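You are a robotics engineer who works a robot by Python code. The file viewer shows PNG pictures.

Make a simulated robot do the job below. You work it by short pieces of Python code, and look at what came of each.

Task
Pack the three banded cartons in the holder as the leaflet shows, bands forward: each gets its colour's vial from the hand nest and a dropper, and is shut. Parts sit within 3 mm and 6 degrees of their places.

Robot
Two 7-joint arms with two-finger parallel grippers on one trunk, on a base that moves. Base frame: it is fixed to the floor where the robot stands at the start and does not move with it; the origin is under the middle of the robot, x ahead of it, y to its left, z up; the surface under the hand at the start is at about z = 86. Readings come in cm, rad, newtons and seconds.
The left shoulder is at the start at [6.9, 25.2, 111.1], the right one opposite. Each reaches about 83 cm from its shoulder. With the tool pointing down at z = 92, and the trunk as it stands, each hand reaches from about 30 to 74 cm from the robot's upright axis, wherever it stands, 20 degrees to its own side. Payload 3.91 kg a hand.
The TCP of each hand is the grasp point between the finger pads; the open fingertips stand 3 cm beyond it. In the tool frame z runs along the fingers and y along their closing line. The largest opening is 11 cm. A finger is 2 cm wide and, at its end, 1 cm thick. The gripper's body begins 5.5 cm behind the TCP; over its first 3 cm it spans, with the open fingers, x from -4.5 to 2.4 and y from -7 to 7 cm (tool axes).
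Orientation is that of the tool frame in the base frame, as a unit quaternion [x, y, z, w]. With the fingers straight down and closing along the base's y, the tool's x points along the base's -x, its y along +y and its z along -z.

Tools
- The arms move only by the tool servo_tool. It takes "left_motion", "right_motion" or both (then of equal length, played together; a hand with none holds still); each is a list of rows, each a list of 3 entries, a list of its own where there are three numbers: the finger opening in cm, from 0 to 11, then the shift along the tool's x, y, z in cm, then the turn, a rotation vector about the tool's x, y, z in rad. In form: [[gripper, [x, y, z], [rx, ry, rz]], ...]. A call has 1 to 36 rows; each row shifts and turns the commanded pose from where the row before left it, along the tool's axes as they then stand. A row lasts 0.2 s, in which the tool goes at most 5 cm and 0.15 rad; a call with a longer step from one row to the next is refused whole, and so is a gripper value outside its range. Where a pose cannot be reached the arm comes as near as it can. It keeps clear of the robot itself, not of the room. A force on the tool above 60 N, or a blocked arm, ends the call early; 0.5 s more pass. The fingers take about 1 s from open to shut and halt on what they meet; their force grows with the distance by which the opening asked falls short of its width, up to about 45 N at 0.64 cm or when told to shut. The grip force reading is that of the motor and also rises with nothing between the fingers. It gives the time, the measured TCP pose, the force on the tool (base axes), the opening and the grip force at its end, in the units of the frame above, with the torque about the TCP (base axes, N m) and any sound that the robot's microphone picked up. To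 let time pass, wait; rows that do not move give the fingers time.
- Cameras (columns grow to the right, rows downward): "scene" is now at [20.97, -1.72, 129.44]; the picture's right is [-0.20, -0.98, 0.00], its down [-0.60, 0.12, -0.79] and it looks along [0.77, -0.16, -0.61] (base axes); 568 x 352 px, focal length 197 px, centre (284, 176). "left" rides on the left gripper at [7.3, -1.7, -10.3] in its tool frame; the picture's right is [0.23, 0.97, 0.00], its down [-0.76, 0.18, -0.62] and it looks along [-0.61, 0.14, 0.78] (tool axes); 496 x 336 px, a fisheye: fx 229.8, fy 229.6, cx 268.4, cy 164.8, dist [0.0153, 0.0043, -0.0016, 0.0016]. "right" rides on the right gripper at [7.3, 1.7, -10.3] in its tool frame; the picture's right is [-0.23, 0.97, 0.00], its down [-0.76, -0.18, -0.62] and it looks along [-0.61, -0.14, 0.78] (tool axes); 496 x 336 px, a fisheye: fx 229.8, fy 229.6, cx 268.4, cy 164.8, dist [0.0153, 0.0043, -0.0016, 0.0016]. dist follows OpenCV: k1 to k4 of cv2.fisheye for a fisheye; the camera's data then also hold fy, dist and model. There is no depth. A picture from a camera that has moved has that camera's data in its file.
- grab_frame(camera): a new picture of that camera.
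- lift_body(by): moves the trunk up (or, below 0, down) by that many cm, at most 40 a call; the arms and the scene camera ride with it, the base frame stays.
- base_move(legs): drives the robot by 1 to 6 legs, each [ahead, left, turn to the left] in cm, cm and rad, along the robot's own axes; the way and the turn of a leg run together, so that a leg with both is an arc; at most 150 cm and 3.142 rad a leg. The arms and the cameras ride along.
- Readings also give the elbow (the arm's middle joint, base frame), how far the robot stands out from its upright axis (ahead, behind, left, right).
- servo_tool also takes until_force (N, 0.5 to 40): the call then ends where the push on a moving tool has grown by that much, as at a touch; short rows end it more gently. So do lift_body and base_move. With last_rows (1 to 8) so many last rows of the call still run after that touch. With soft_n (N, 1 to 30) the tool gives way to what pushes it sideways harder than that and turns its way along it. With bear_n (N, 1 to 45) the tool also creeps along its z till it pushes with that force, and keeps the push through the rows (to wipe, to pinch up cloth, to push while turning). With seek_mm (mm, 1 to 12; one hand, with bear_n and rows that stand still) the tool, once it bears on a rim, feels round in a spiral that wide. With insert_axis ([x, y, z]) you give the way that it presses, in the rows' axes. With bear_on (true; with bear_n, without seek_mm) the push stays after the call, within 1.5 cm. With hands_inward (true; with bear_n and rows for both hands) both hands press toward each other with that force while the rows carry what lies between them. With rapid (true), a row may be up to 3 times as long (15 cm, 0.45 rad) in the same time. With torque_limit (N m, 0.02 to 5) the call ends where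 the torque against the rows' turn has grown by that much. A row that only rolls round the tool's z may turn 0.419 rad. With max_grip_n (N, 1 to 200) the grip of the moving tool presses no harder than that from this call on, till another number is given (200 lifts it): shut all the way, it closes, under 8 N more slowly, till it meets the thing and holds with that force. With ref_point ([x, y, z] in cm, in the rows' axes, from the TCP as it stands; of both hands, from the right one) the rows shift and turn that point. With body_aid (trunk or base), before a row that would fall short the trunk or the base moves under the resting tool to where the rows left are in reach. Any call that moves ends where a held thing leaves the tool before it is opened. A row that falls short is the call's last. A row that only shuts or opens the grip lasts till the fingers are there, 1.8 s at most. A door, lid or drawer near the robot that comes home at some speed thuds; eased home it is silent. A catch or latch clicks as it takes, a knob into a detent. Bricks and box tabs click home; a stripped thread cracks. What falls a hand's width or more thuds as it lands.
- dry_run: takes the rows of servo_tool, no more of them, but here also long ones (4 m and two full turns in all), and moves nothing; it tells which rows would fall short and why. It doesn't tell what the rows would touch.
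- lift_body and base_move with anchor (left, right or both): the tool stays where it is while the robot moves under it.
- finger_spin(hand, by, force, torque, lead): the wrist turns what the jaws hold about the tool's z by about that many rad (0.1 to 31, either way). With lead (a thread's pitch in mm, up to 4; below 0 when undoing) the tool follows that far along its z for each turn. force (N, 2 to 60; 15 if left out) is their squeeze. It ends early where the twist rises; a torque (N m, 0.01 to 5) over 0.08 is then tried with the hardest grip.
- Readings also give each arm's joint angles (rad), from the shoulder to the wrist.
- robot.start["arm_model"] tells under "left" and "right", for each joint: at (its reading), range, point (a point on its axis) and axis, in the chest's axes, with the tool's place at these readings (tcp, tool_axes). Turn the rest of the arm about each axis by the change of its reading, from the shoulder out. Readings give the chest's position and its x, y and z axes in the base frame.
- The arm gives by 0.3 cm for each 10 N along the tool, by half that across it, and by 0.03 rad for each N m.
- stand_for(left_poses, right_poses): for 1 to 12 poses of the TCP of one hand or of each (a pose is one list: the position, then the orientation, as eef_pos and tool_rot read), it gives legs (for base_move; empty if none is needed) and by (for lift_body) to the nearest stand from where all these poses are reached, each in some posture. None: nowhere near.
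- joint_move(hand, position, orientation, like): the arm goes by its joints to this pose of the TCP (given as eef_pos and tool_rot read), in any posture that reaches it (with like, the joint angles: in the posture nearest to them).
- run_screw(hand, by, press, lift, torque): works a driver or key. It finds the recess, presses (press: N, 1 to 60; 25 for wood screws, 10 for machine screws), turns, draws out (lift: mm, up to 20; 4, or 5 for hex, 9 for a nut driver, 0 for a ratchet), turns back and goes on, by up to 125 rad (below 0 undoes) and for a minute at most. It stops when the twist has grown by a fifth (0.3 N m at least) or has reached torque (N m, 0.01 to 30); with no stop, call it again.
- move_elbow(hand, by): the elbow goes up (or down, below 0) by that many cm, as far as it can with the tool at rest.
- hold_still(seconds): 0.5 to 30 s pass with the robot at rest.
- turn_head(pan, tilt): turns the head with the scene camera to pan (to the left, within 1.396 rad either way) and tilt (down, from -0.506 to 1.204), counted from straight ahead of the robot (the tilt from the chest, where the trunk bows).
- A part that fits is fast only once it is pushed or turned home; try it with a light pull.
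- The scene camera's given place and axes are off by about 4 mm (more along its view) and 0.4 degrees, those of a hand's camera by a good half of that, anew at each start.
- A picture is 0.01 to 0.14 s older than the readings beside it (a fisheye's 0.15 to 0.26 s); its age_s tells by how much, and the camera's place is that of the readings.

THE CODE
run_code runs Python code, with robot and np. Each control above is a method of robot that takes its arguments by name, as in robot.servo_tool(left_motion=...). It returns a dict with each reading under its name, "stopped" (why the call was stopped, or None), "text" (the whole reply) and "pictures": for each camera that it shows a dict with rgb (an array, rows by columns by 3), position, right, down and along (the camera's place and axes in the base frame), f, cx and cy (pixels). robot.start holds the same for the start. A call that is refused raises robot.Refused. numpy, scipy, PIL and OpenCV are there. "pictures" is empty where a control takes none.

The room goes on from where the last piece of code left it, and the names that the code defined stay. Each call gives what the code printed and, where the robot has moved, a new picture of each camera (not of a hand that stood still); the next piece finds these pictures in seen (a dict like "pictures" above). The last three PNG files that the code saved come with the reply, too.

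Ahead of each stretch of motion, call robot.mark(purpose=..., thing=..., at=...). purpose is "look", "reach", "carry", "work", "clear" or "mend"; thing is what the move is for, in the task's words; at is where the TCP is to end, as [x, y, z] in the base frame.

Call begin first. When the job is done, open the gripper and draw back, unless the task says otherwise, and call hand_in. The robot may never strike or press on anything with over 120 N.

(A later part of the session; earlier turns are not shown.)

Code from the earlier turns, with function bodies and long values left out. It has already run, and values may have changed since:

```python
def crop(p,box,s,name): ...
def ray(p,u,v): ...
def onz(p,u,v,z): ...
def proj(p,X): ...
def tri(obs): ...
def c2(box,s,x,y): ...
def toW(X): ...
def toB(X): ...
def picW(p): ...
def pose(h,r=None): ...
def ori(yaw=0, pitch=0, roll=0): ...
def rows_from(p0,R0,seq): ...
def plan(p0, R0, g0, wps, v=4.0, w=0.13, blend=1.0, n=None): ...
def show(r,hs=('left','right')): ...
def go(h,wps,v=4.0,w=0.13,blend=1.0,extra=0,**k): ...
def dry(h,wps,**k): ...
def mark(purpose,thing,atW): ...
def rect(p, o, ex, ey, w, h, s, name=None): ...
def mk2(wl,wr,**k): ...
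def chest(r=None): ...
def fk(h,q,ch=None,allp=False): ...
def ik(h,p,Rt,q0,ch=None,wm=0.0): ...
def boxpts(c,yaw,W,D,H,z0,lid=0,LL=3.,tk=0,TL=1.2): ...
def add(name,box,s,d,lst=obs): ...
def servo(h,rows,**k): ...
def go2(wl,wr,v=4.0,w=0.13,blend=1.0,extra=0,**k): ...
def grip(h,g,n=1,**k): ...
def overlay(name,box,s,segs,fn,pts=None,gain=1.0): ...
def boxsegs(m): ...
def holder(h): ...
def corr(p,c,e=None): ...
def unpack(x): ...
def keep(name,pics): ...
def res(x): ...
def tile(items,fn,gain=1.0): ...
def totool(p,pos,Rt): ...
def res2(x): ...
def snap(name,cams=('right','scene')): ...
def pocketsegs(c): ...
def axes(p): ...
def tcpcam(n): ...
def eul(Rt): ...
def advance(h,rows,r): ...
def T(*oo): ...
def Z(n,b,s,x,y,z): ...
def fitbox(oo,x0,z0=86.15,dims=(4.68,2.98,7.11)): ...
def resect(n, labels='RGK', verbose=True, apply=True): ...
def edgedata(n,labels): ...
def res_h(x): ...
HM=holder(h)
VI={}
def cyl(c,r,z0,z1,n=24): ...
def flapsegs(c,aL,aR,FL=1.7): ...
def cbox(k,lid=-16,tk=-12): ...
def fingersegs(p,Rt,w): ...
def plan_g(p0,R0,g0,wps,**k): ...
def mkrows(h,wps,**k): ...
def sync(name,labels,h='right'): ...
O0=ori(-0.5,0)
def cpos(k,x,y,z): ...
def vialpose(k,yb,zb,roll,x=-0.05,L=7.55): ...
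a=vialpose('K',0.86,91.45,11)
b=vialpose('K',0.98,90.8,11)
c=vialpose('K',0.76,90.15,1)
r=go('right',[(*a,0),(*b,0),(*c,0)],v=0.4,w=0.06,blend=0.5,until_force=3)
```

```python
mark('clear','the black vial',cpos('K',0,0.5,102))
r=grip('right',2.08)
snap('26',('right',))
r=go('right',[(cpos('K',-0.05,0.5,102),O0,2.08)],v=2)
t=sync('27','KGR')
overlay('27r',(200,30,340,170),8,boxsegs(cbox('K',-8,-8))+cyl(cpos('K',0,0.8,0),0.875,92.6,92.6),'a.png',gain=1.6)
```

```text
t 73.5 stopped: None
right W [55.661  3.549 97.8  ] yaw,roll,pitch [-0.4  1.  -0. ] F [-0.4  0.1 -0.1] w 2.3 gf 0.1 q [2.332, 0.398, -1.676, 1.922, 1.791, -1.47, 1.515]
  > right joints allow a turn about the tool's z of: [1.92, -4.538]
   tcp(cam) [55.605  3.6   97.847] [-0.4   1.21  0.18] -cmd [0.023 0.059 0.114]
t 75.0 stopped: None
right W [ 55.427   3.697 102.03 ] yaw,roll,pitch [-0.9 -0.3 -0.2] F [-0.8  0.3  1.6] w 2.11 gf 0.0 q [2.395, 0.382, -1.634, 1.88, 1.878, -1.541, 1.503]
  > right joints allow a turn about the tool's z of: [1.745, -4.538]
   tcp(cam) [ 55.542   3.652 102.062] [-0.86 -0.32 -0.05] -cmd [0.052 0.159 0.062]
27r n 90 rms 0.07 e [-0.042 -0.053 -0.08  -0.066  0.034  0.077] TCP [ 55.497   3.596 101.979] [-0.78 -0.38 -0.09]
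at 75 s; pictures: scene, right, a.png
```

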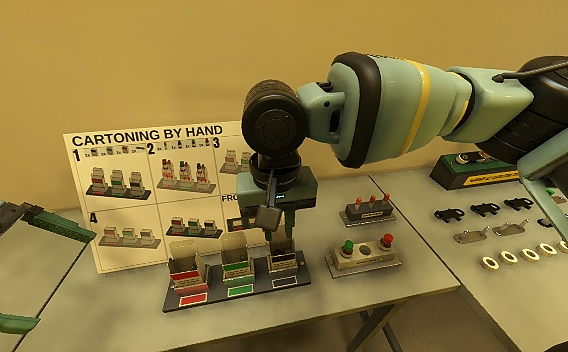

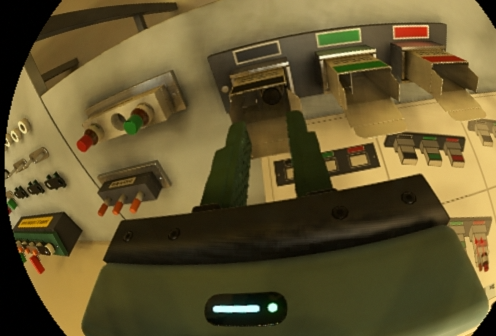

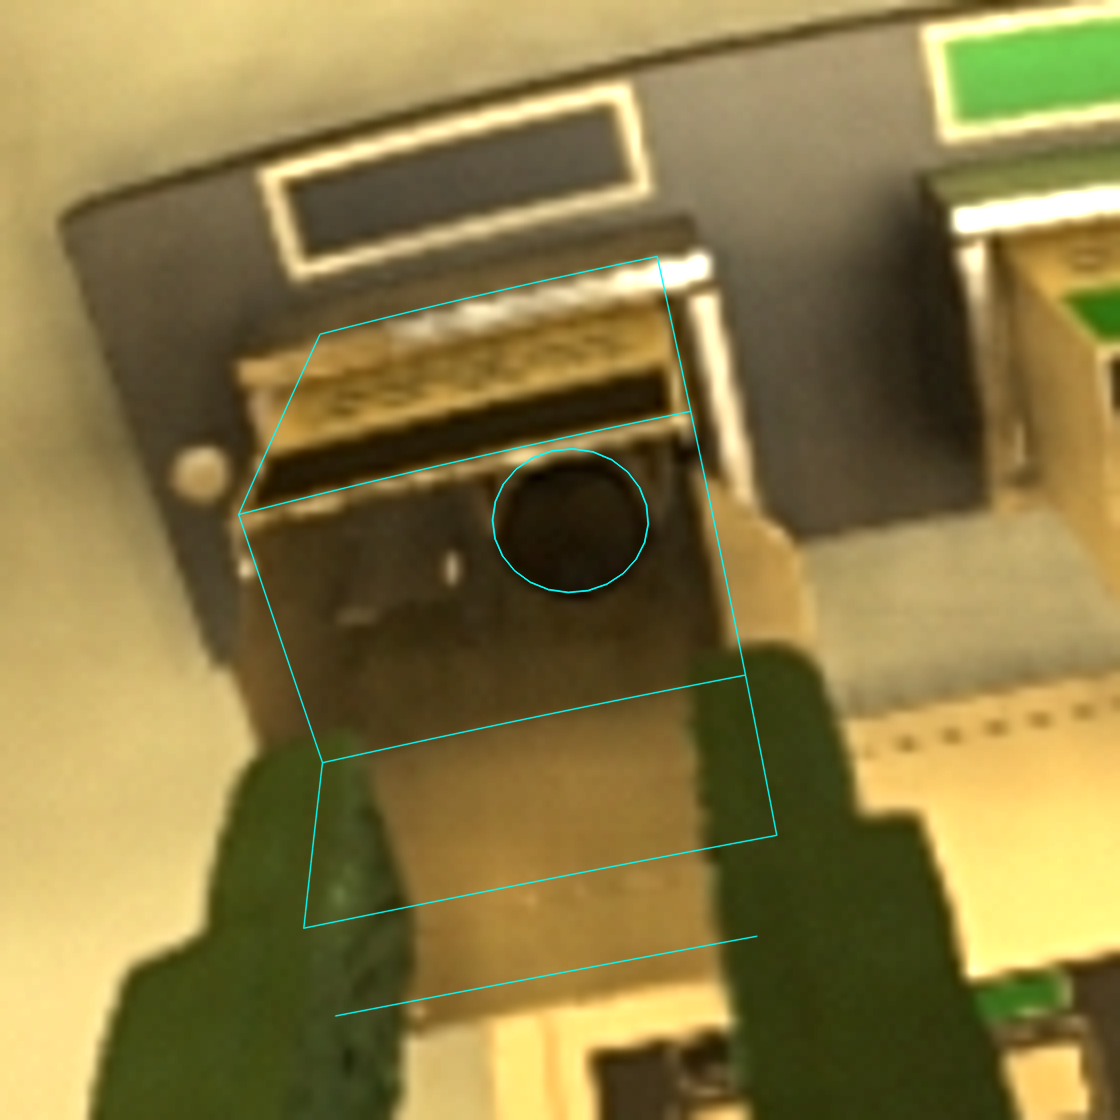

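```python
mark('reach','the green vial',[54.42,-11.06,95.75])
r=go('right',[([54.6,-8,101.3],O0,3.2),([54.42,-11.06,99],O0,3.2,3),([54.42,-11.06,95.72],O0,3.2,1.8)])
r=grip('right',0,max_grip_n=8)
t=sync('28','KG')
off=t[1].inv().apply(VI['G']-t[0]);print('cap top in hand',off)
segs=cyl(VI['G'],0.875,VI['G'][2],VI['G'][2]-1.5)+fingersegs(*t,1.8)
overlay('28r',(210,60,330,170),9,segs,'a.png',gain=1.2)
```

```text
t 76.9 stopped: None
right W [ 54.452 -11.144  95.86 ] yaw,roll,pitch [-0.4  0.1 -0. ] F [-0.6  0.1 -0.2] w 3.17 gf 0.0 q [2.323, 0.845, -1.719, 2.162, 1.724, -1.508, 1.316]
  > right joints allow a turn about the tool's z of: [1.745, -4.189]
   tcp(cam) [ 54.528 -11.138  95.815] [-0.48  0.14  0.16] -cmd [ 0.108 -0.078  0.095]
t 78.3 stopped: None
right W [ 54.456 -11.09   95.87 ] yaw,roll,pitch [-0.4  0.1 -0. ] F [-1.2  0.1  0.1] w 1.69 gf 5.1 q [2.323, 0.843, -1.719, 2.162, 1.724, -1.508, 1.318]
  > right joints allow a turn about the tool's z of: [1.745, -4.189]
   tcp(cam) [ 54.535 -11.083  95.816] [-0.46  0.14  0.17] -cmd [ 0.115 -0.023  0.096]
28r n 56 rms 0.06 e [-0.047  0.003 -0.081 -0.046  0.032  0.057] TCP [ 54.484 -11.081  95.733] [-0.4   0.09  0.14]
cap top in hand [0.069 0.019 2.245]
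at 78 s; pictures: scene, right, a.png
```

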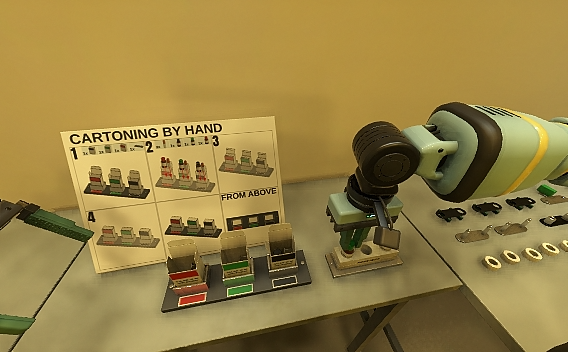

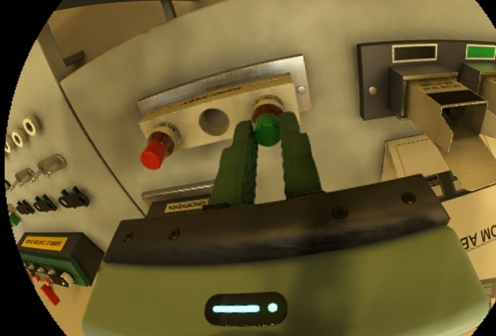

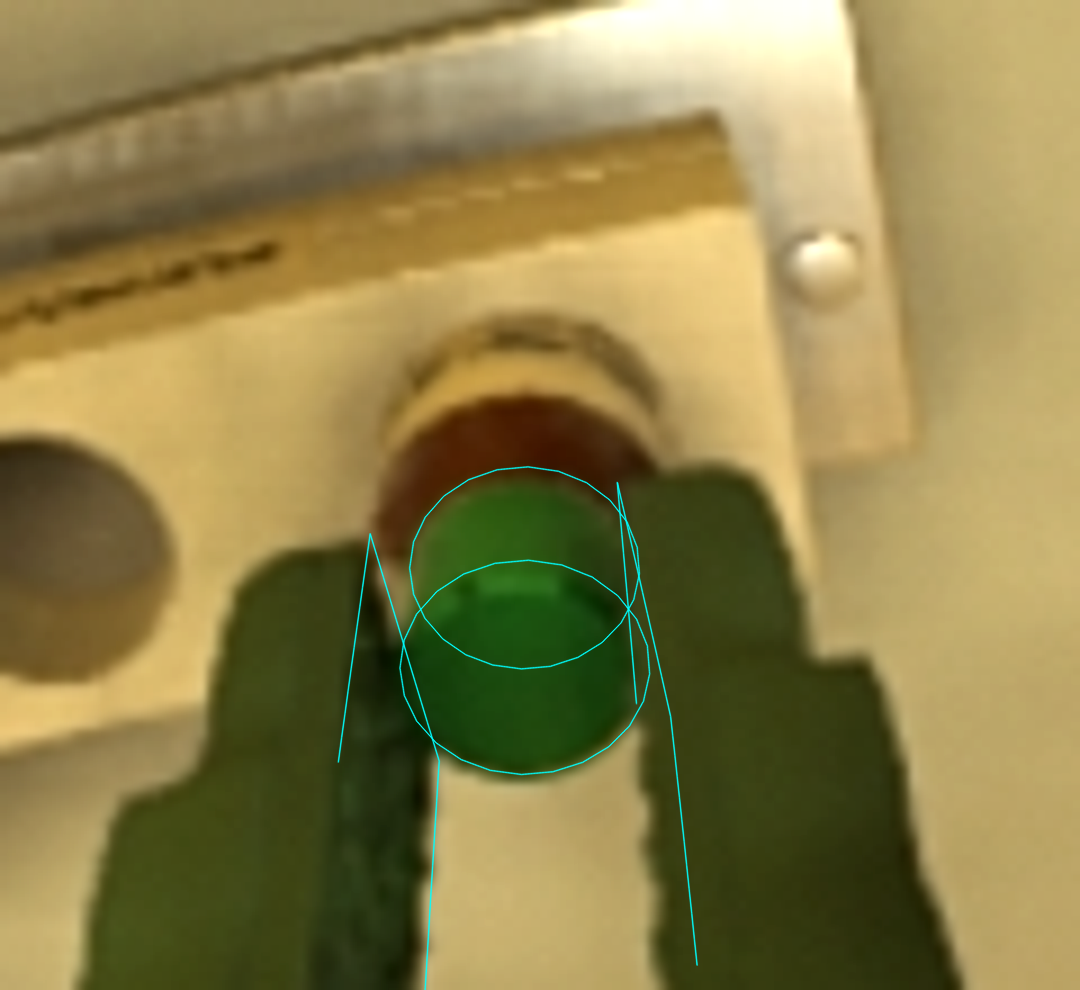

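```python
mark('carry','the green vial',cpos('G',0,0.72,97.7))
wps=[([54.48,-11.08,99.5],O0,0,2),([54.7,-6,105],O0,0),(cpos('G',-0.4,-0.3,105),O0,0),(cpos('G',-0.05,0.6,103.05),O0,0,1.5)]
r=go('right',wps)
t=sync('29','KGR')
overlay('29r',(200,40,340,180),8,boxsegs(cbox('G',-8,-8))+flapsegs(HM['G'],0,0)+cyl(t[0]+t[1].apply([0.03,0,0]),1.22,t[0][2]-7.7,t[0][2]-7.7),'a.png',gain=1.4)
```

```text
t 80.9 stopped: None
right W [ 55.506  12.467 102.95 ] yaw,roll,pitch [-0.4  0.2 -0.1] F [0.2 0.6 0. ] w 1.69 gf 5.2 q [2.416, 0.119, -1.625, 1.653, 1.909, -1.531, 1.532]
  > right joints allow a turn about the tool's z of: [1.745, -4.538]
   tcp(cam) [ 55.422  12.525 103.04 ] [-0.57  0.06 -0.05] -cmd [-0.144 -0.07  -0.01 ]
29r n 90 rms 0.08 e [ 0.03  -0.042 -0.058 -0.03  -0.011  0.126] TCP [ 55.458  12.493 102.985] [-0.44  0.03 -0.04]
at 81 s; pictures: scene, right, a.png
```

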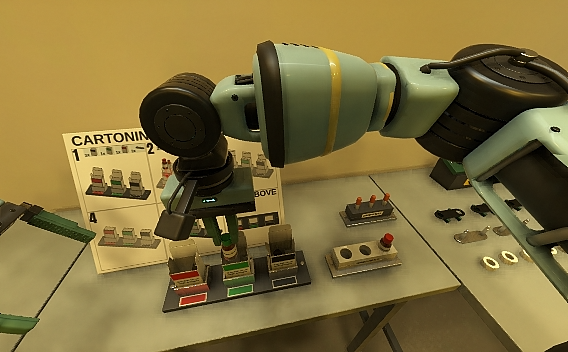

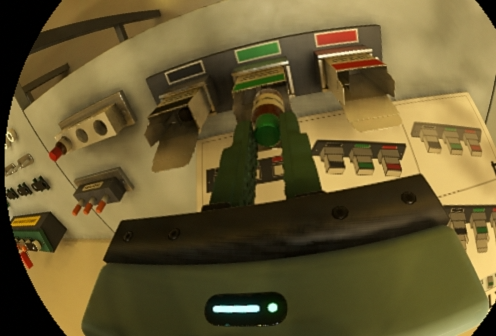

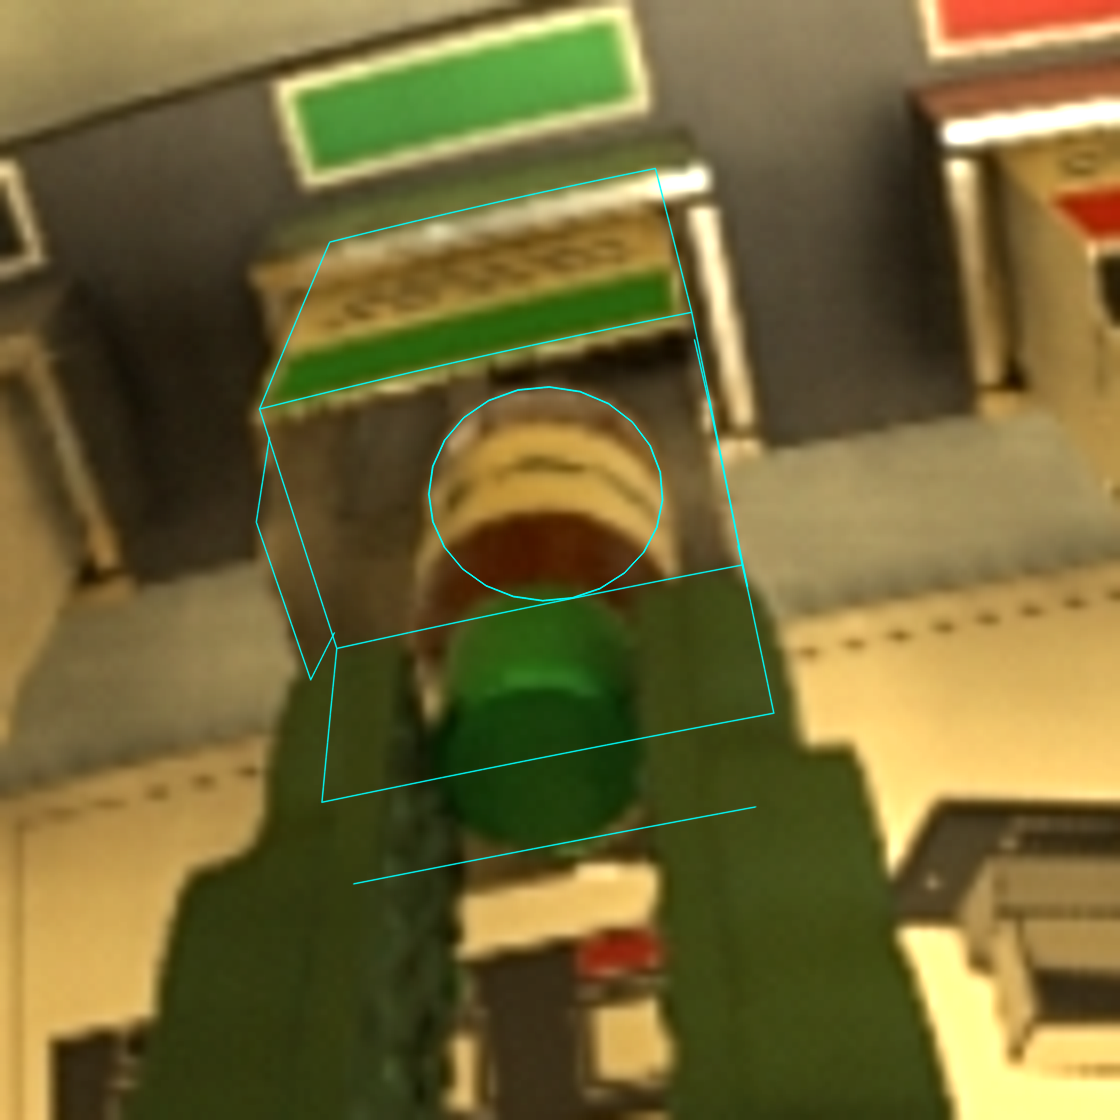

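```python
def vial_in(k,x):
    wps=[(cpos(k,x,1.9,102.95),O0,0,0.8),(cpos(k,x,0.8,102.6),O0,0,0.8),(cpos(k,x,0.74,101.5),O0,0,0.8),(cpos(k,x,0.7,97.8),O0,0,0.9)]
    return go('right',wps,blend=0.4,until_force=3)
r=vial_in('G',0.1)
t=sync('30','KGR')
overlay('30r',(200,50,340,190),8,boxsegs(cbox('G',-8,-8))+flapsegs(HM['G'],0,0),'a.png',gain=1.4)
```

```text
t 84.1 stopped: stopped in row 9 (right hand): the force on the tool changed by as much as was asked; the commanded pose now lies on the row's line, as far along as the tool got
right W [55.812 12.833 99.29 ] yaw,roll,pitch [-0.4  0.2 -0.1] F [ 0.2  0.3 -0.1] w 1.69 gf 5.3 q [2.361, 0.11, -1.674, 1.669, 1.85, -1.473, 1.546]
  > right joints allow a turn about the tool's z of: [1.745, -4.538]
  > stopped in row 9 (right hand): the force on the tool changed by as much as was asked; the commanded pose now lies on the row's line, as far along as the tool got
   tcp(cam) [55.76  12.772 99.102] [-0.48  0.2   0.07] -cmd [0. 0. 0.]
30r n 90 rms 0.07 e [-0.024  0.066  0.002  0.011  0.016  0.053] TCP [55.734 12.846 99.101] [-0.43  0.21  0.05]
at 84 s; pictures: scene, right, a.png
```

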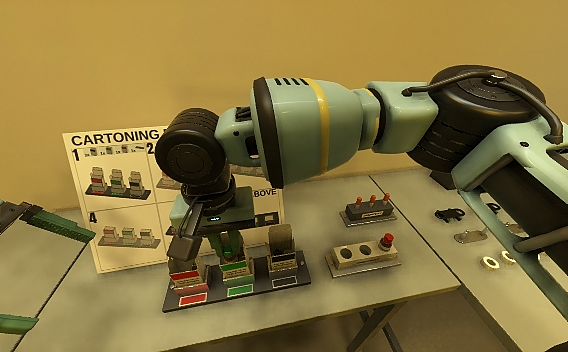

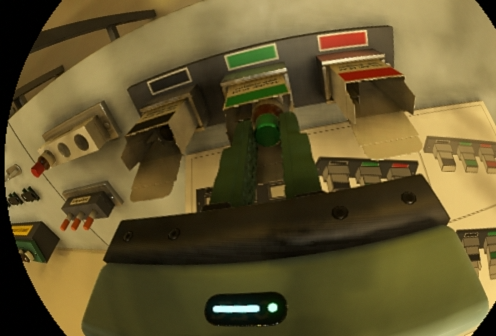

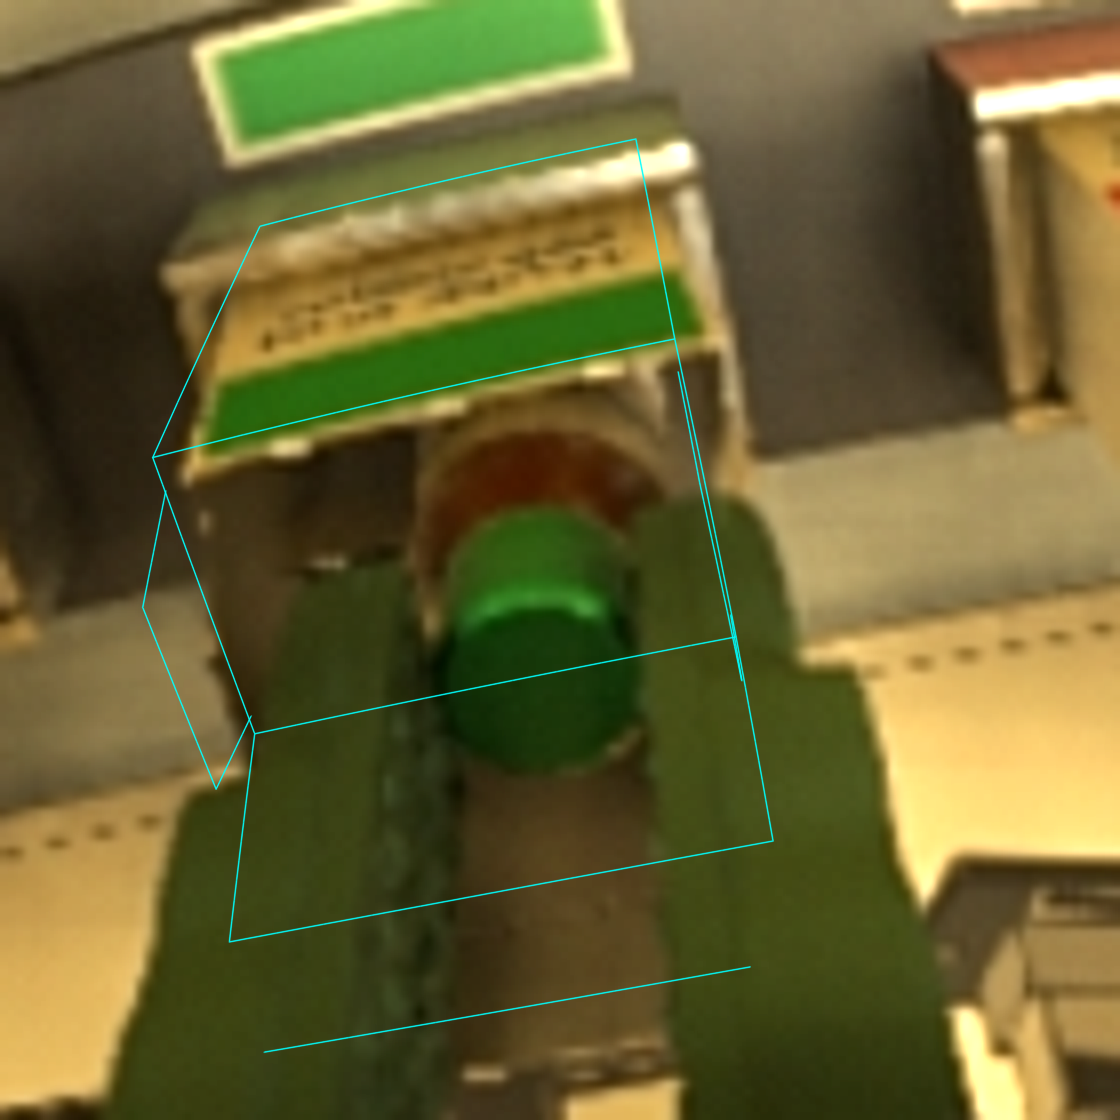

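```python
a=vialpose('G',1.0,91.45,8,0.1,7.7);b=vialpose('G',1.08,90.7,8,0.1,7.7);c=vialpose('G',0.7,90.05,1,0.08,7.7)
for q_ in (a,b,c): print(q_[0],q_[0]+q_[1].apply([0,1.9,3])-cpos('G',0,0,94.25),q_[0]+q_[1].apply([0,-1.9,3])-cpos('G',0,0,94.25))
r=go('right',[(*a,0),(*b,0),(*c,0)],v=0.45,w=0.06,blend=0.5,until_force=3)
t=sync('31','KGR')
overlay('31r',(200,50,340,190),8,boxsegs(cbox('G',-8,-8))+flapsegs(HM['G'],0,0),'a.png',gain=1.4)
```

```text
[55.71  11.922 99.075] [0.119 2.226 2.119] [ 0.086 -1.536  1.59 ]
[55.711 12.002 98.325] [0.12  2.306 1.369] [ 0.087 -1.456  0.84 ]
[55.696 12.56  97.749] [0.102 2.517 0.532] [ 0.069 -1.282  0.466]
t 85.8 stopped: stopped in row 6 (right hand): the force on the tool changed by as much as was asked; the commanded pose now lies on the row's line, as far along as the tool got
right W [55.657 11.906 98.85 ] yaw,roll,pitch [-0.6  7.8 -0.3] F [ 0.8 -0.4 -0.4] w 1.69 gf 5.3 q [2.316, 0.216, -1.642, 1.77, 1.806, -1.37, 1.552]
  > right joints allow a turn about the tool's z of: [1.92, -4.538]
  > stopped in row 6 (right hand): the force on the tool changed by as much as was asked; the commanded pose now lies on the row's line, as far along as the tool got
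   tcp(cam) [55.697 11.83  98.775] [-0.6   7.79 -0.16] -cmd [0. 0. 0.]
31r n 90 rms 0.08 e [ 0.036  0.019 -0.061  0.03  -0.011  0.041] TCP [55.735 11.86  98.715] [-0.55  7.82 -0.14]
at 86 s; pictures: scene, right, a.png
```

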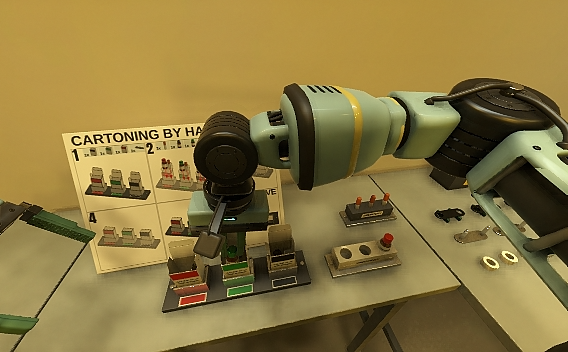

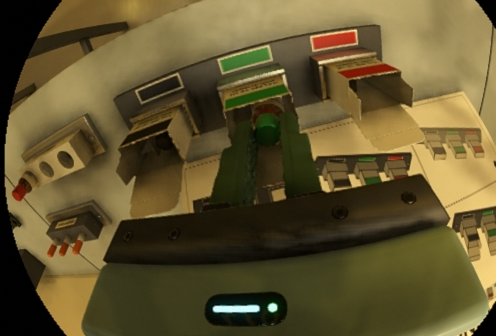

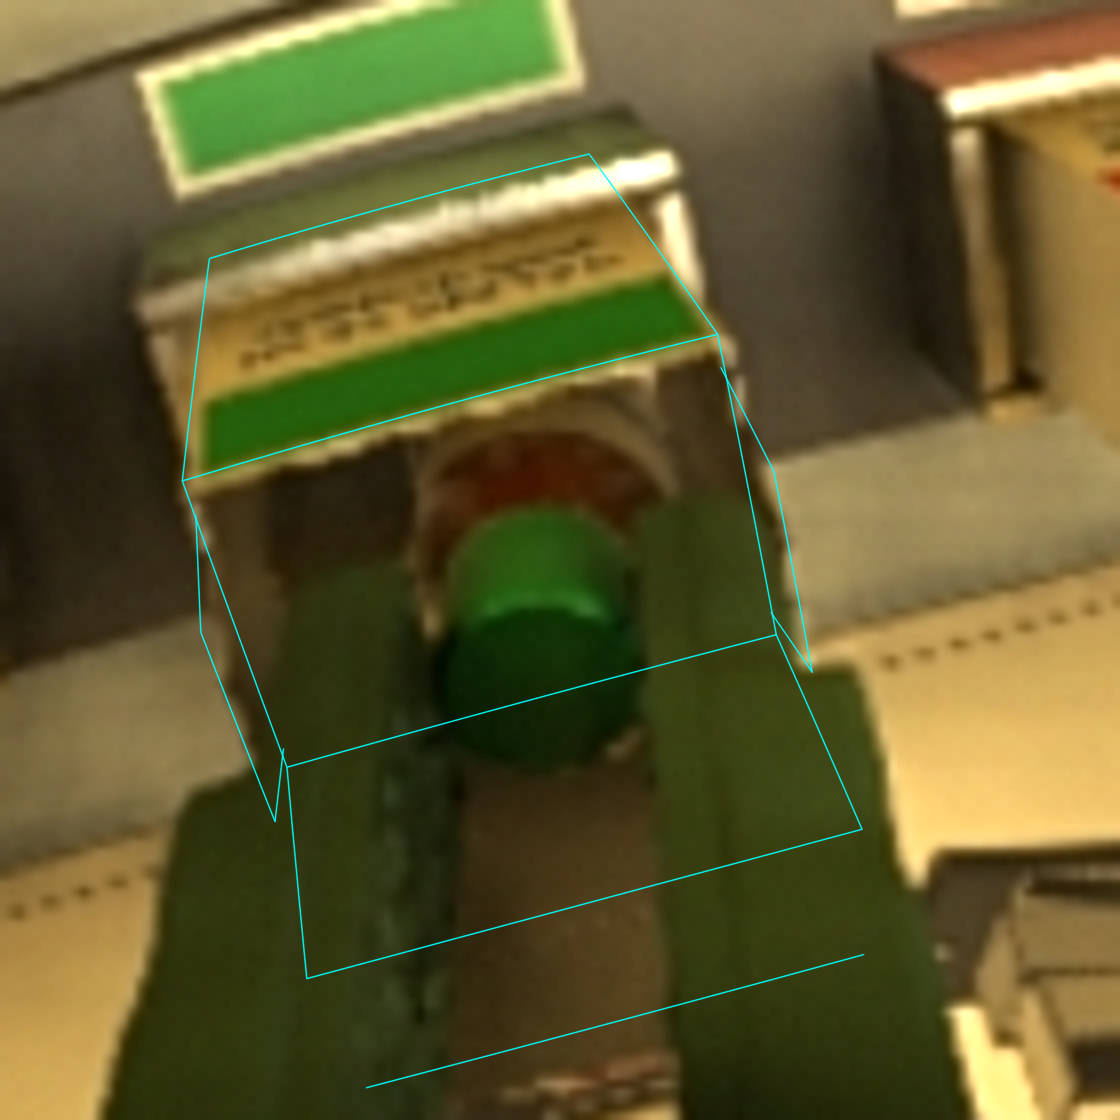

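```python
a=vialpose('G',0.9,91.25,11.5,0.1,7.7);b=vialpose('G',1.0,90.55,11.5,0.1,7.7);c=vialpose('G',0.76,90.0,1,0.08,7.7)
for q_ in (a,b,c): print(q_[0],q_[0]+q_[1].apply([0,1.9,3])-cpos('G',0,0,94.25),q_[0]+q_[1].apply([0,-1.9,3])-cpos('G',0,0,94.25))
r=go('right',[(*a,0),(*b,0),(*c,0)],v=0.4,w=0.06,blend=0.5,until_force=3)
t=sync('32','KGR')
overlay('32r',(200,50,340,190),8,boxsegs(cbox('G',-8,-8))+flapsegs(HM['G'],0,0),'a.png',gain=1.4)
```

```text
[55.705 11.359 98.795] [0.116 1.824 1.984] [ 0.083 -1.9    1.227]
[55.706 11.459 98.095] [0.116 1.924 1.284] [ 0.084 -1.8    0.527]
[55.696 12.62  97.699] [0.102 2.577 0.482] [ 0.069 -1.222  0.416]
t 87.7 stopped: None
right W [55.691 12.649 97.91 ] yaw,roll,pitch [-0.5  1.4 -0.1] F [ 0.6  0.2 -0.5] w 1.69 gf 4.8 q [2.327, 0.127, -1.672, 1.696, 1.812, -1.45, 1.56]
  > right joints allow a turn about the tool's z of: [1.92, -4.538]
   tcp(cam) [55.681 12.669 97.774] [-0.49  1.42  0.12] -cmd [-0.016  0.05   0.075]
32r n 90 rms 0.07 e [-0.078  0.002  0.068 -0.033  0.03   0.078] TCP [55.6   12.676 97.839] [-0.41  1.38  0.09]
at 88 s; pictures: scene, right, a.png
```

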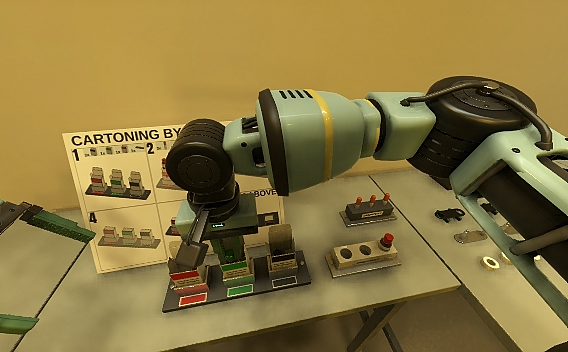

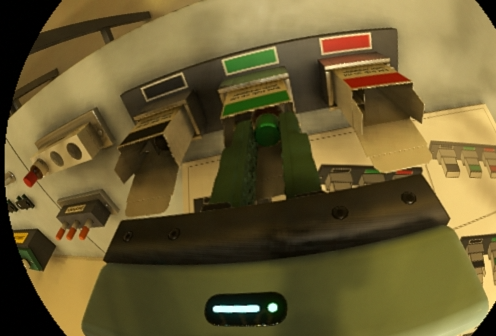

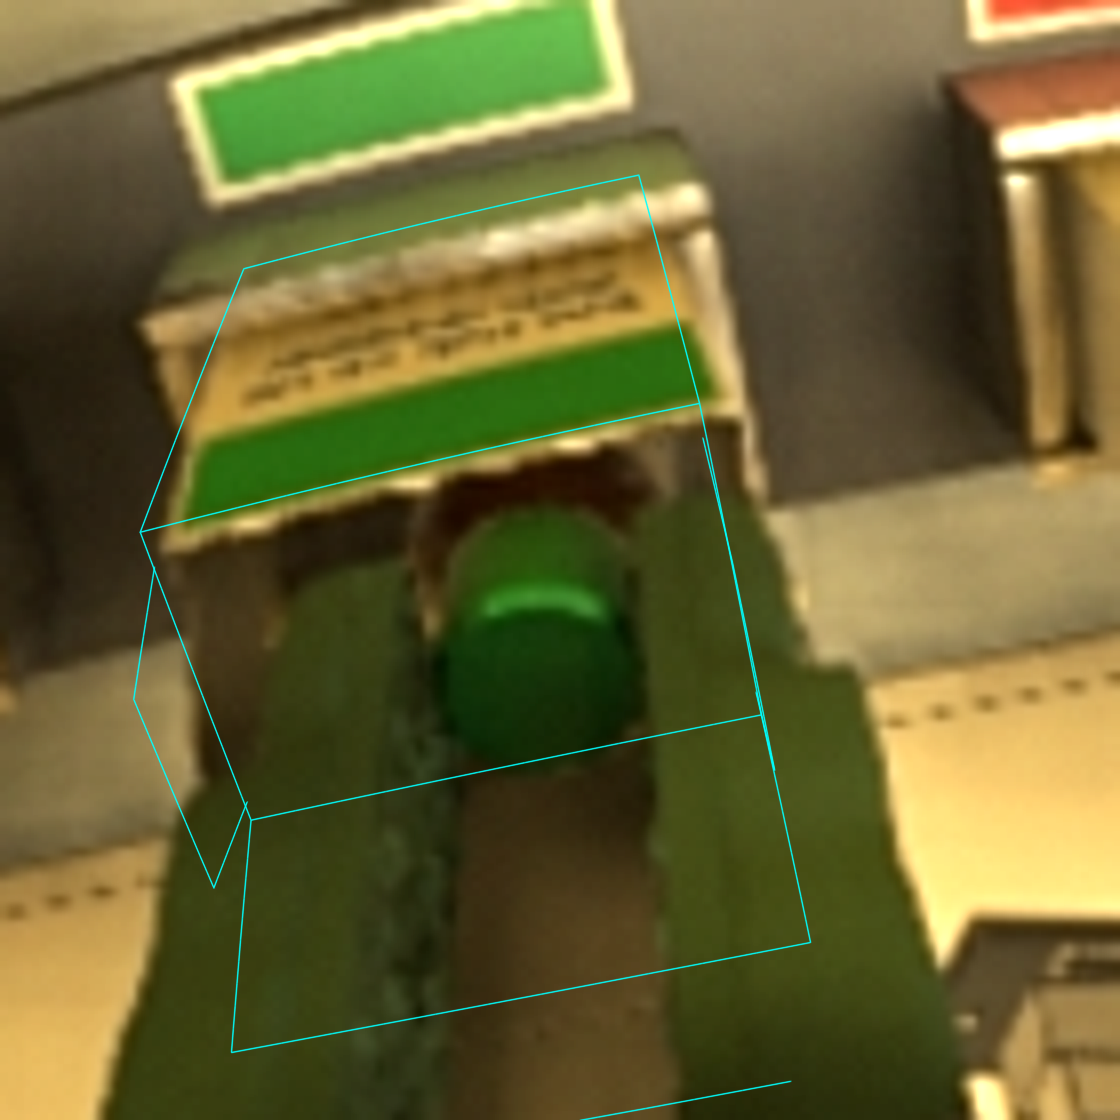

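```python
mark('clear','the green vial',cpos('G',0,0.5,102))
r=grip('right',2.08)
r=go('right',[(cpos('G',-0.05,0.55,101.5),O0,2.08)],v=2)
t=sync('33','KGR')
overlay('33r',(200,30,340,170),8,boxsegs(cbox('G',-8,-8))+cyl(cpos('G',0,0.8,0),0.875,92.6,92.6),'a.png',gain=1.6)
```

```text
t 88.4 stopped: None
right W [55.704 12.674 97.87 ] yaw,roll,pitch [-0.5  1.4 -0.1] F [0.3 0.5 0.2] w 2.07 gf 0.2 q [2.325, 0.127, -1.672, 1.696, 1.812, -1.45, 1.56]
  > right joints allow a turn about the tool's z of: [1.92, -4.538]
   tcp(cam) [55.676 12.688 97.765] [-0.48  1.41  0.13] -cmd [ 0.076  0.012 -0.075]
t 89.6 stopped: None
right W [ 55.69   12.617 101.45 ] yaw,roll,pitch [-0.4  0.1 -0.4] F [-1.  -0.  -0.9] w 2.11 gf 0.1 q [2.379, 0.117, -1.637, 1.658, 1.878, -1.517, 1.538]
  > right joints allow a turn about the tool's z of: [1.92, -4.538]
   tcp(cam) [ 55.711  12.634 101.492] [-0.54  0.02 -0.12] -cmd [ 0.145  0.089 -0.008]
33r n 90 rms 0.08 e [-0.067 -0.1   -0.412 -0.041  0.051  0.064] TCP [ 55.637  12.535 101.076] [-0.47 -0.02 -0.17]
at 90 s; pictures: scene, right, a.png
```

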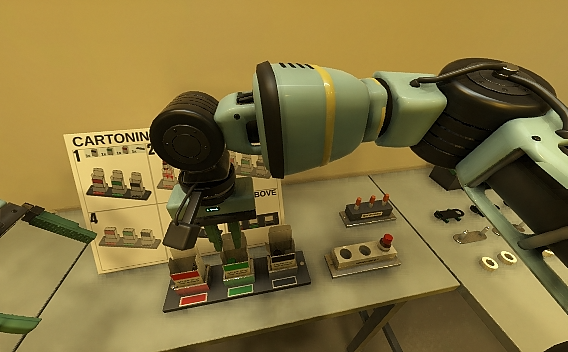

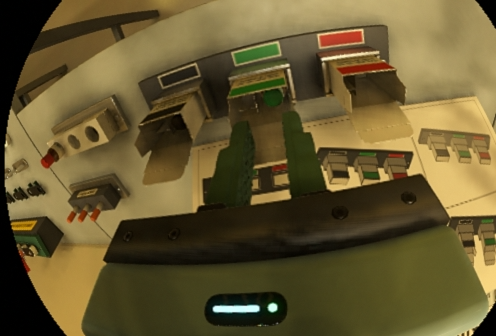

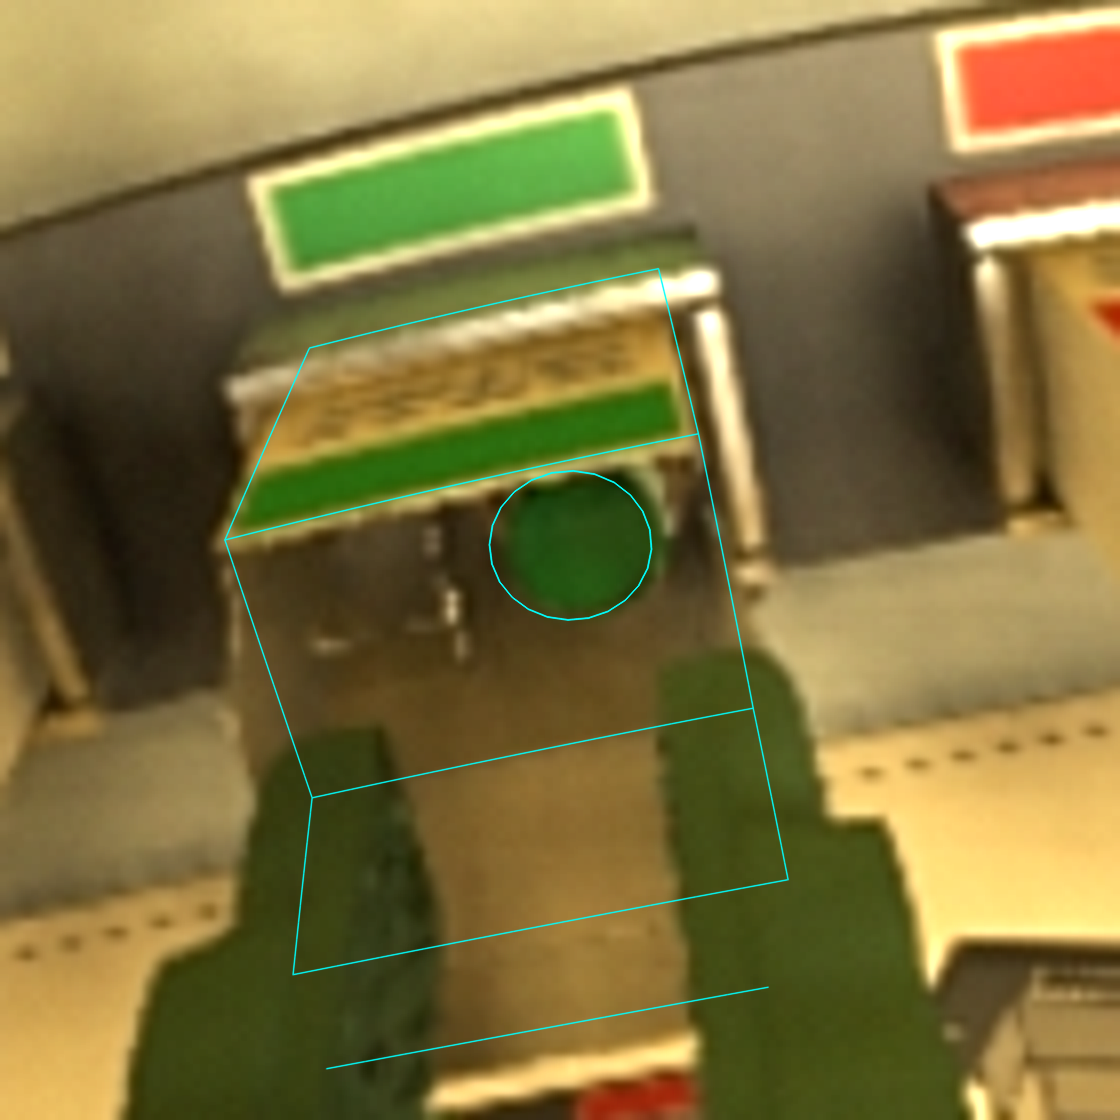

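```python
import time
def snap(name,cams=('right','scene'),wait=0.35):
    time.sleep(wait)
    for c in cams:
        g=robot.grab_frame(camera=c);keep(name,g['pictures'])
t=sync('33','KGR')
mark('reach','the red vial',[54.33,-20.0,95.75])
r=go('right',[([54.5,-16,101.3],O0,3.2),([54.33,-20.01,99],O0,3.2,3),([54.33,-20.01,95.7],O0,3.2,1.8)])
r=grip('right',0,max_grip_n=8)
t=sync('34','KG')
off=t[1].inv().apply(VI['R']-t[0]);print('cap top in hand',off)
segs=cyl(VI['R'],0.875,VI['R'][2],VI['R'][2]-1.5)+fingersegs(*t,1.8)
overlay('34r',(210,60,330,170),9,segs,'a.png',gain=1.2)
```

```text
33r n 90 rms 0.08 e [-0.066 -0.1   -0.414 -0.042  0.051  0.062] TCP [ 55.637  12.534 101.074] [-0.48 -0.02 -0.17]
t 92.6 stopped: None
right W [ 54.431 -19.896  96.08 ] yaw,roll,pitch [-0.4  0.  -0. ] F [-0.1  0.5  0. ] w 3.17 gf 0.1 q [2.347, 1.103, -1.747, 2.183, 1.705, -1.557, 1.082]
  > right joints allow a turn about the tool's z of: [1.92, -4.014]
   tcp(cam) [ 54.339 -19.976  96.11 ] [-0.32 -0.1   0.14] -cmd [0.009 0.034 0.41 ]
t 94.1 stopped: None
right W [ 54.431 -19.896  96.08 ] yaw,roll,pitch [-0.4  0.  -0. ] F [0.4 0.2 0.6] w 1.67 gf 11.0 q [2.347, 1.103, -1.747, 2.183, 1.705, -1.557, 1.082]
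  > right joints allow a turn about the tool's z of: [1.92, -4.014]
   tcp(cam) [ 54.342 -19.97   96.105] [-0.32 -0.12  0.18] -cmd [0.012 0.04  0.405]
34r n 27 rms 0.06 e [ 0.031 -0.019 -0.023 -0.019 -0.01  -0.024] TCP [ 54.375 -19.996  96.084] [-0.34 -0.14  0.19]
cap top in hand [ 0.051 -0.006  2.583]
at 94 s; pictures: scene, right, a.png
```

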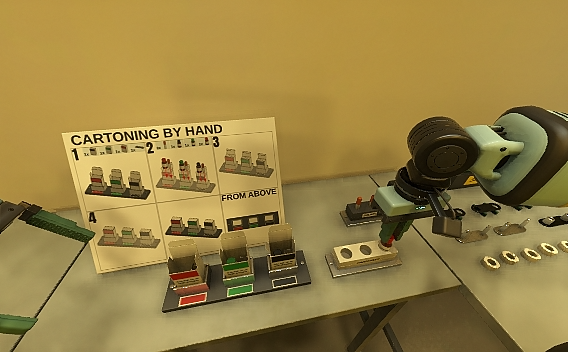

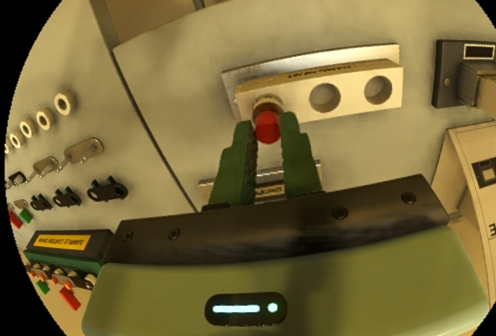

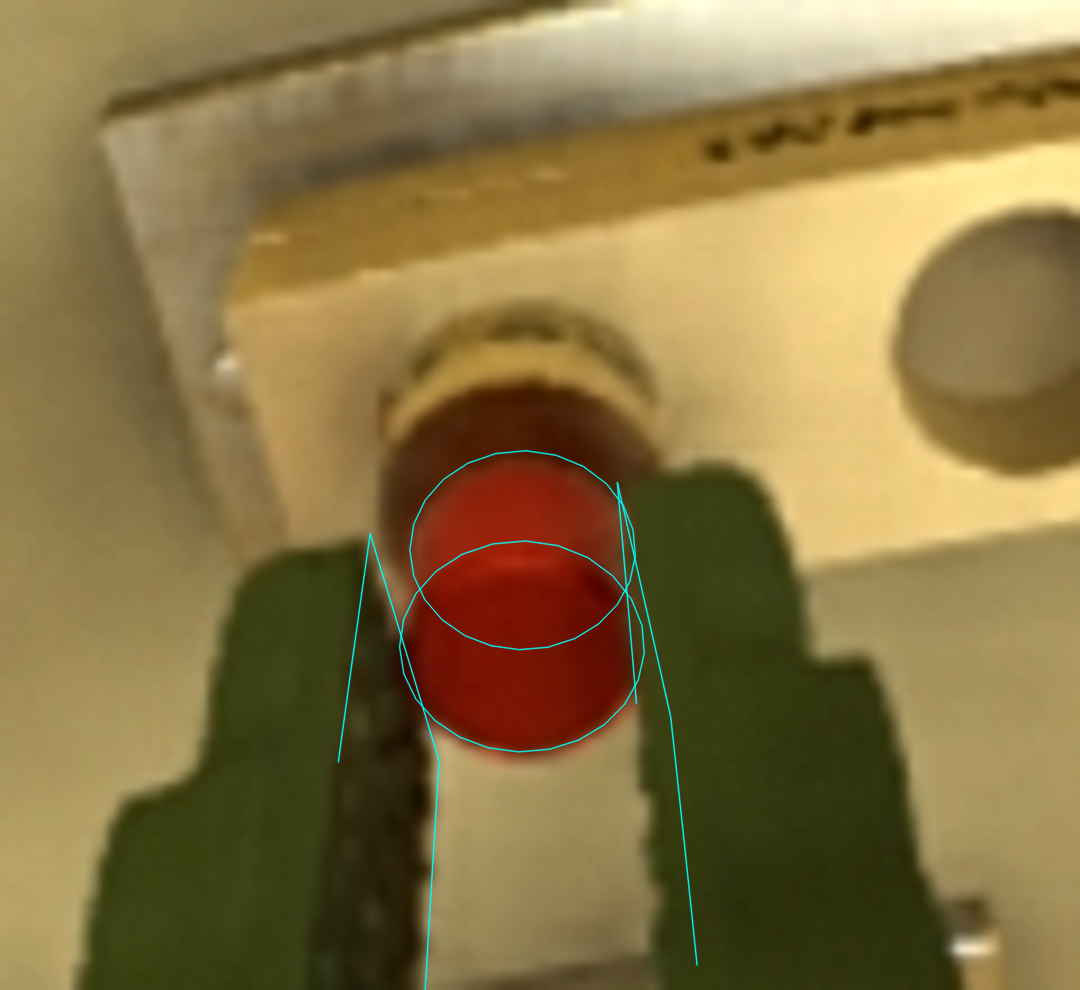

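```python
mark('carry','the red vial',cpos('R',0,0.62,97.8))
p0=vialpose('R',0.85,95.0,8,0.05,8.05)
wps=[([54.375,-20.0,100],O0,0,2),([54.6,-13,105.3],O0,0),(cpos('R',-0.5,-6,105.3),ori(-0.5,0,4),0),(cpos('R',-0.25,-0.35,105),p0[1],0,2.5),(*p0,0,1.5)]
r=go('right',wps,extra=1)
t=sync('35','KGR')
b=t[0]+t[1].apply([0.03,0,8.05]);print('bottom',b-cpos('R',0,0,94.25))
overlay('35r',(200,40,340,180),8,boxsegs(cbox('R',-8,-8))+flapsegs(HM['R'],0,0)+cyl(b,1.22,b[2],b[2]),'a.png',gain=1.4)
```

```text
t 97.7 stopped: None
right W [ 55.963  20.787 103.13 ] yaw,roll,pitch [-0.6  7.9 -0.4] F [ 1.1  0.4 -0.7] w 1.67 gf 10.6 q [2.381, -0.051, -1.597, 1.459, 1.894, -1.426, 1.522]
  > right joints allow a turn about the tool's z of: [1.745, -4.538]
   tcp(cam) [ 55.75   20.725 103.126] [-0.53  7.82 -0.23] -cmd [ 0.016 -0.     0.154]
35r n 90 rms 0.06 e [ 0.028  0.054  0.022  0.038 -0.02  -0.077] TCP [ 55.781  20.777 103.15 ] [-0.61  7.86 -0.21]
bottom [0.047 0.883 0.926]
at 98 s; pictures: scene, right, a.png
```

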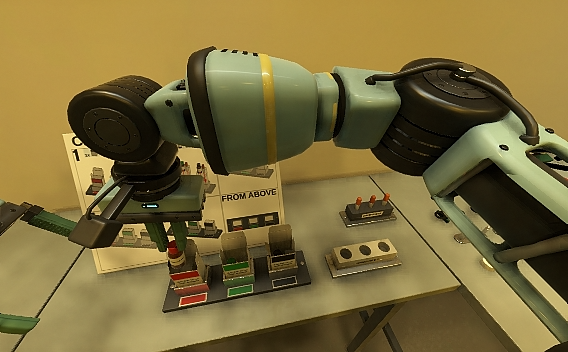

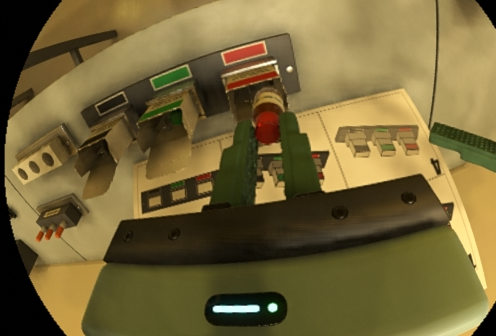

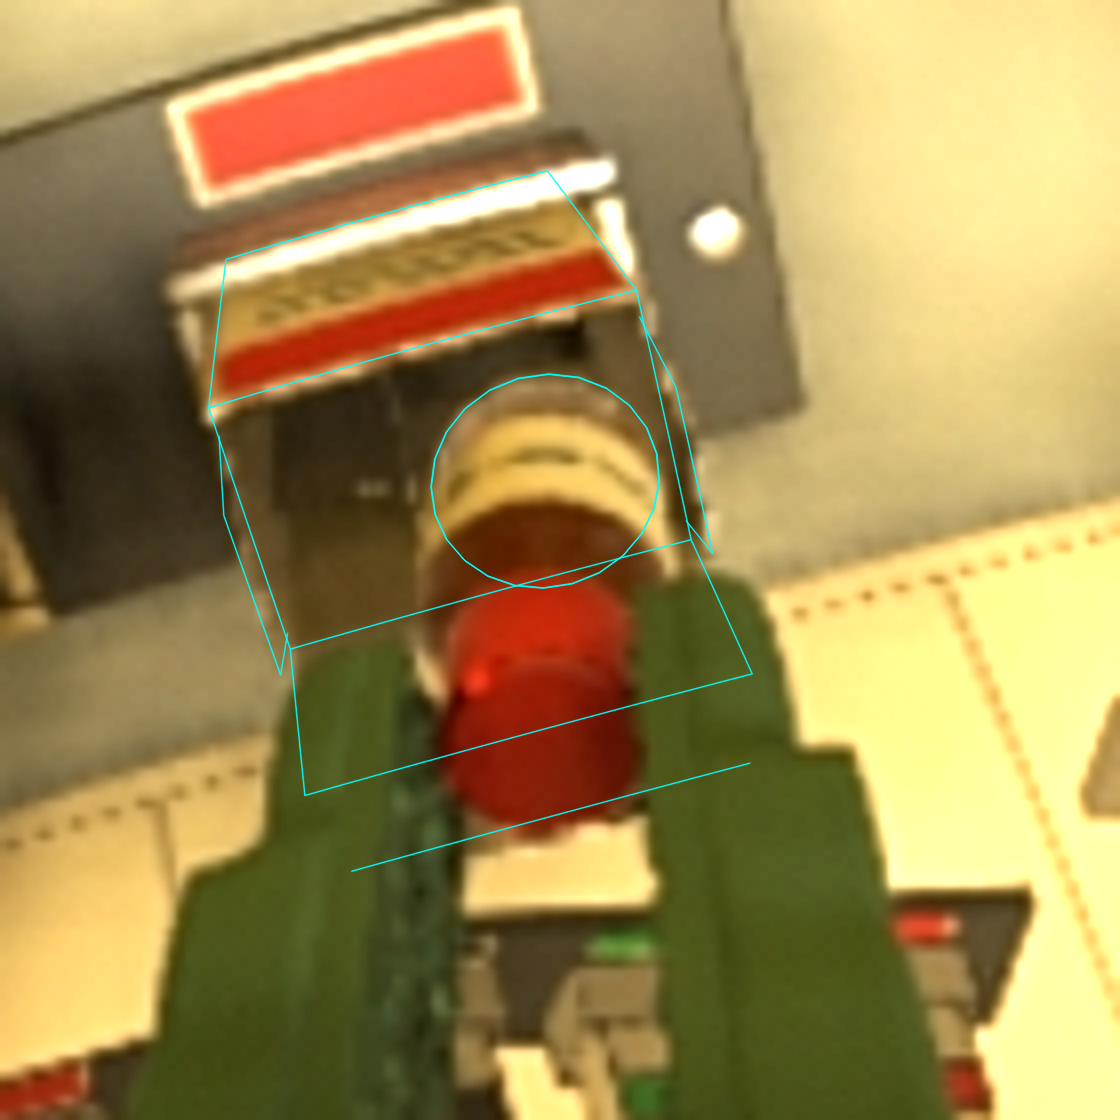

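```python
ps=[vialpose('R',yb,zb,ro_,0.05,8.05) for yb,zb,ro_ in ((0.85,91.15,8),(0.87,90.95,10.7),(0.97,90.25,10.7),(0.76,89.7,1))]
r=go('right',[(*ps[0],0,0.9)]+[(*q_,0) for q_ in ps[1:]],v=0.4,w=0.06,blend=0.5,until_force=3)
t=sync('36','KGR')
if not r['stopped']:
    mark('clear','the red vial',cpos('R',0,0.5,101.5))
    r=grip('right',2.08)
    r=go('right',[(cpos('R',-0.05,0.55,101.5),O0,2.08)],v=2,extra=1)
    t=sync('37','KGR')
    overlay('37r',(200,30,340,170),8,boxsegs(cbox('R',-8,-8))+cyl(cpos('R',0,0.8,0),0.875,92.6,92.6),'b.png',gain=1.6)
overlay('36r',(200,50,340,190),6,boxsegs(cbox('R',-8,-8))+flapsegs(HM['R'],0,0),'a.png',gain=1.4)
```

```text
t 100.9 stopped: None
right W [55.795 21.709 97.63 ] yaw,roll,pitch [-0.6  1.3  0. ] F [ 0.7 -0.4 -0.2] w 1.67 gf 10.6 q [2.342, -0.147, -1.705, 1.396, 1.866, -1.426, 1.524]
  > right joints allow a turn about the tool's z of: [1.396, -4.538]
   tcp(cam) [55.792 21.525 97.611] [-0.61  1.32  0.24] -cmd [ 0.051 -0.09  -0.137]
36r n 90 rms 0.08 e [-0.027  0.004 -0.069  0.069  0.02   0.011] TCP [55.762 21.543 97.538] [-0.6   1.39  0.22]
t 101.4 stopped: None
right W [55.822 21.623 97.7  ] yaw,roll,pitch [-0.6  1.3  0. ] F [-0.4 -0.3  0.1] w 2.05 gf 0.0 q [2.34, -0.148, -1.705, 1.393, 1.866, -1.428, 1.522]
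  > right joints allow a turn about the tool's z of: [1.396, -4.538]
   tcp(cam) [55.914 21.507 97.654] [-0.72  1.33  0.11] -cmd [ 0.152 -0.036  0.116]
t 102.7 stopped: None
right W [ 55.697  21.689 101.6  ] yaw,roll,pitch [-0.6 -0.3 -0.2] F [-0.7  0.4  0.5] w 2.05 gf 0.1 q [2.393, -0.166, -1.651, 1.339, 1.913, -1.524, 1.499]
  > right joints allow a turn about the tool's z of: [0.524, -4.538]
   tcp(cam) [ 55.691  21.678 101.59 ] [-0.67 -0.28 -0.06] -cmd [0.05  0.131 0.09 ]
37r n 90 rms 0.07 e [ 0.022 -0.032 -0.244  0.031 -0.002  0.018] TCP [ 55.714  21.653 101.345] [-0.65 -0.25 -0.05]
at 103 s; pictures: scene, right, b.png, a.png
```

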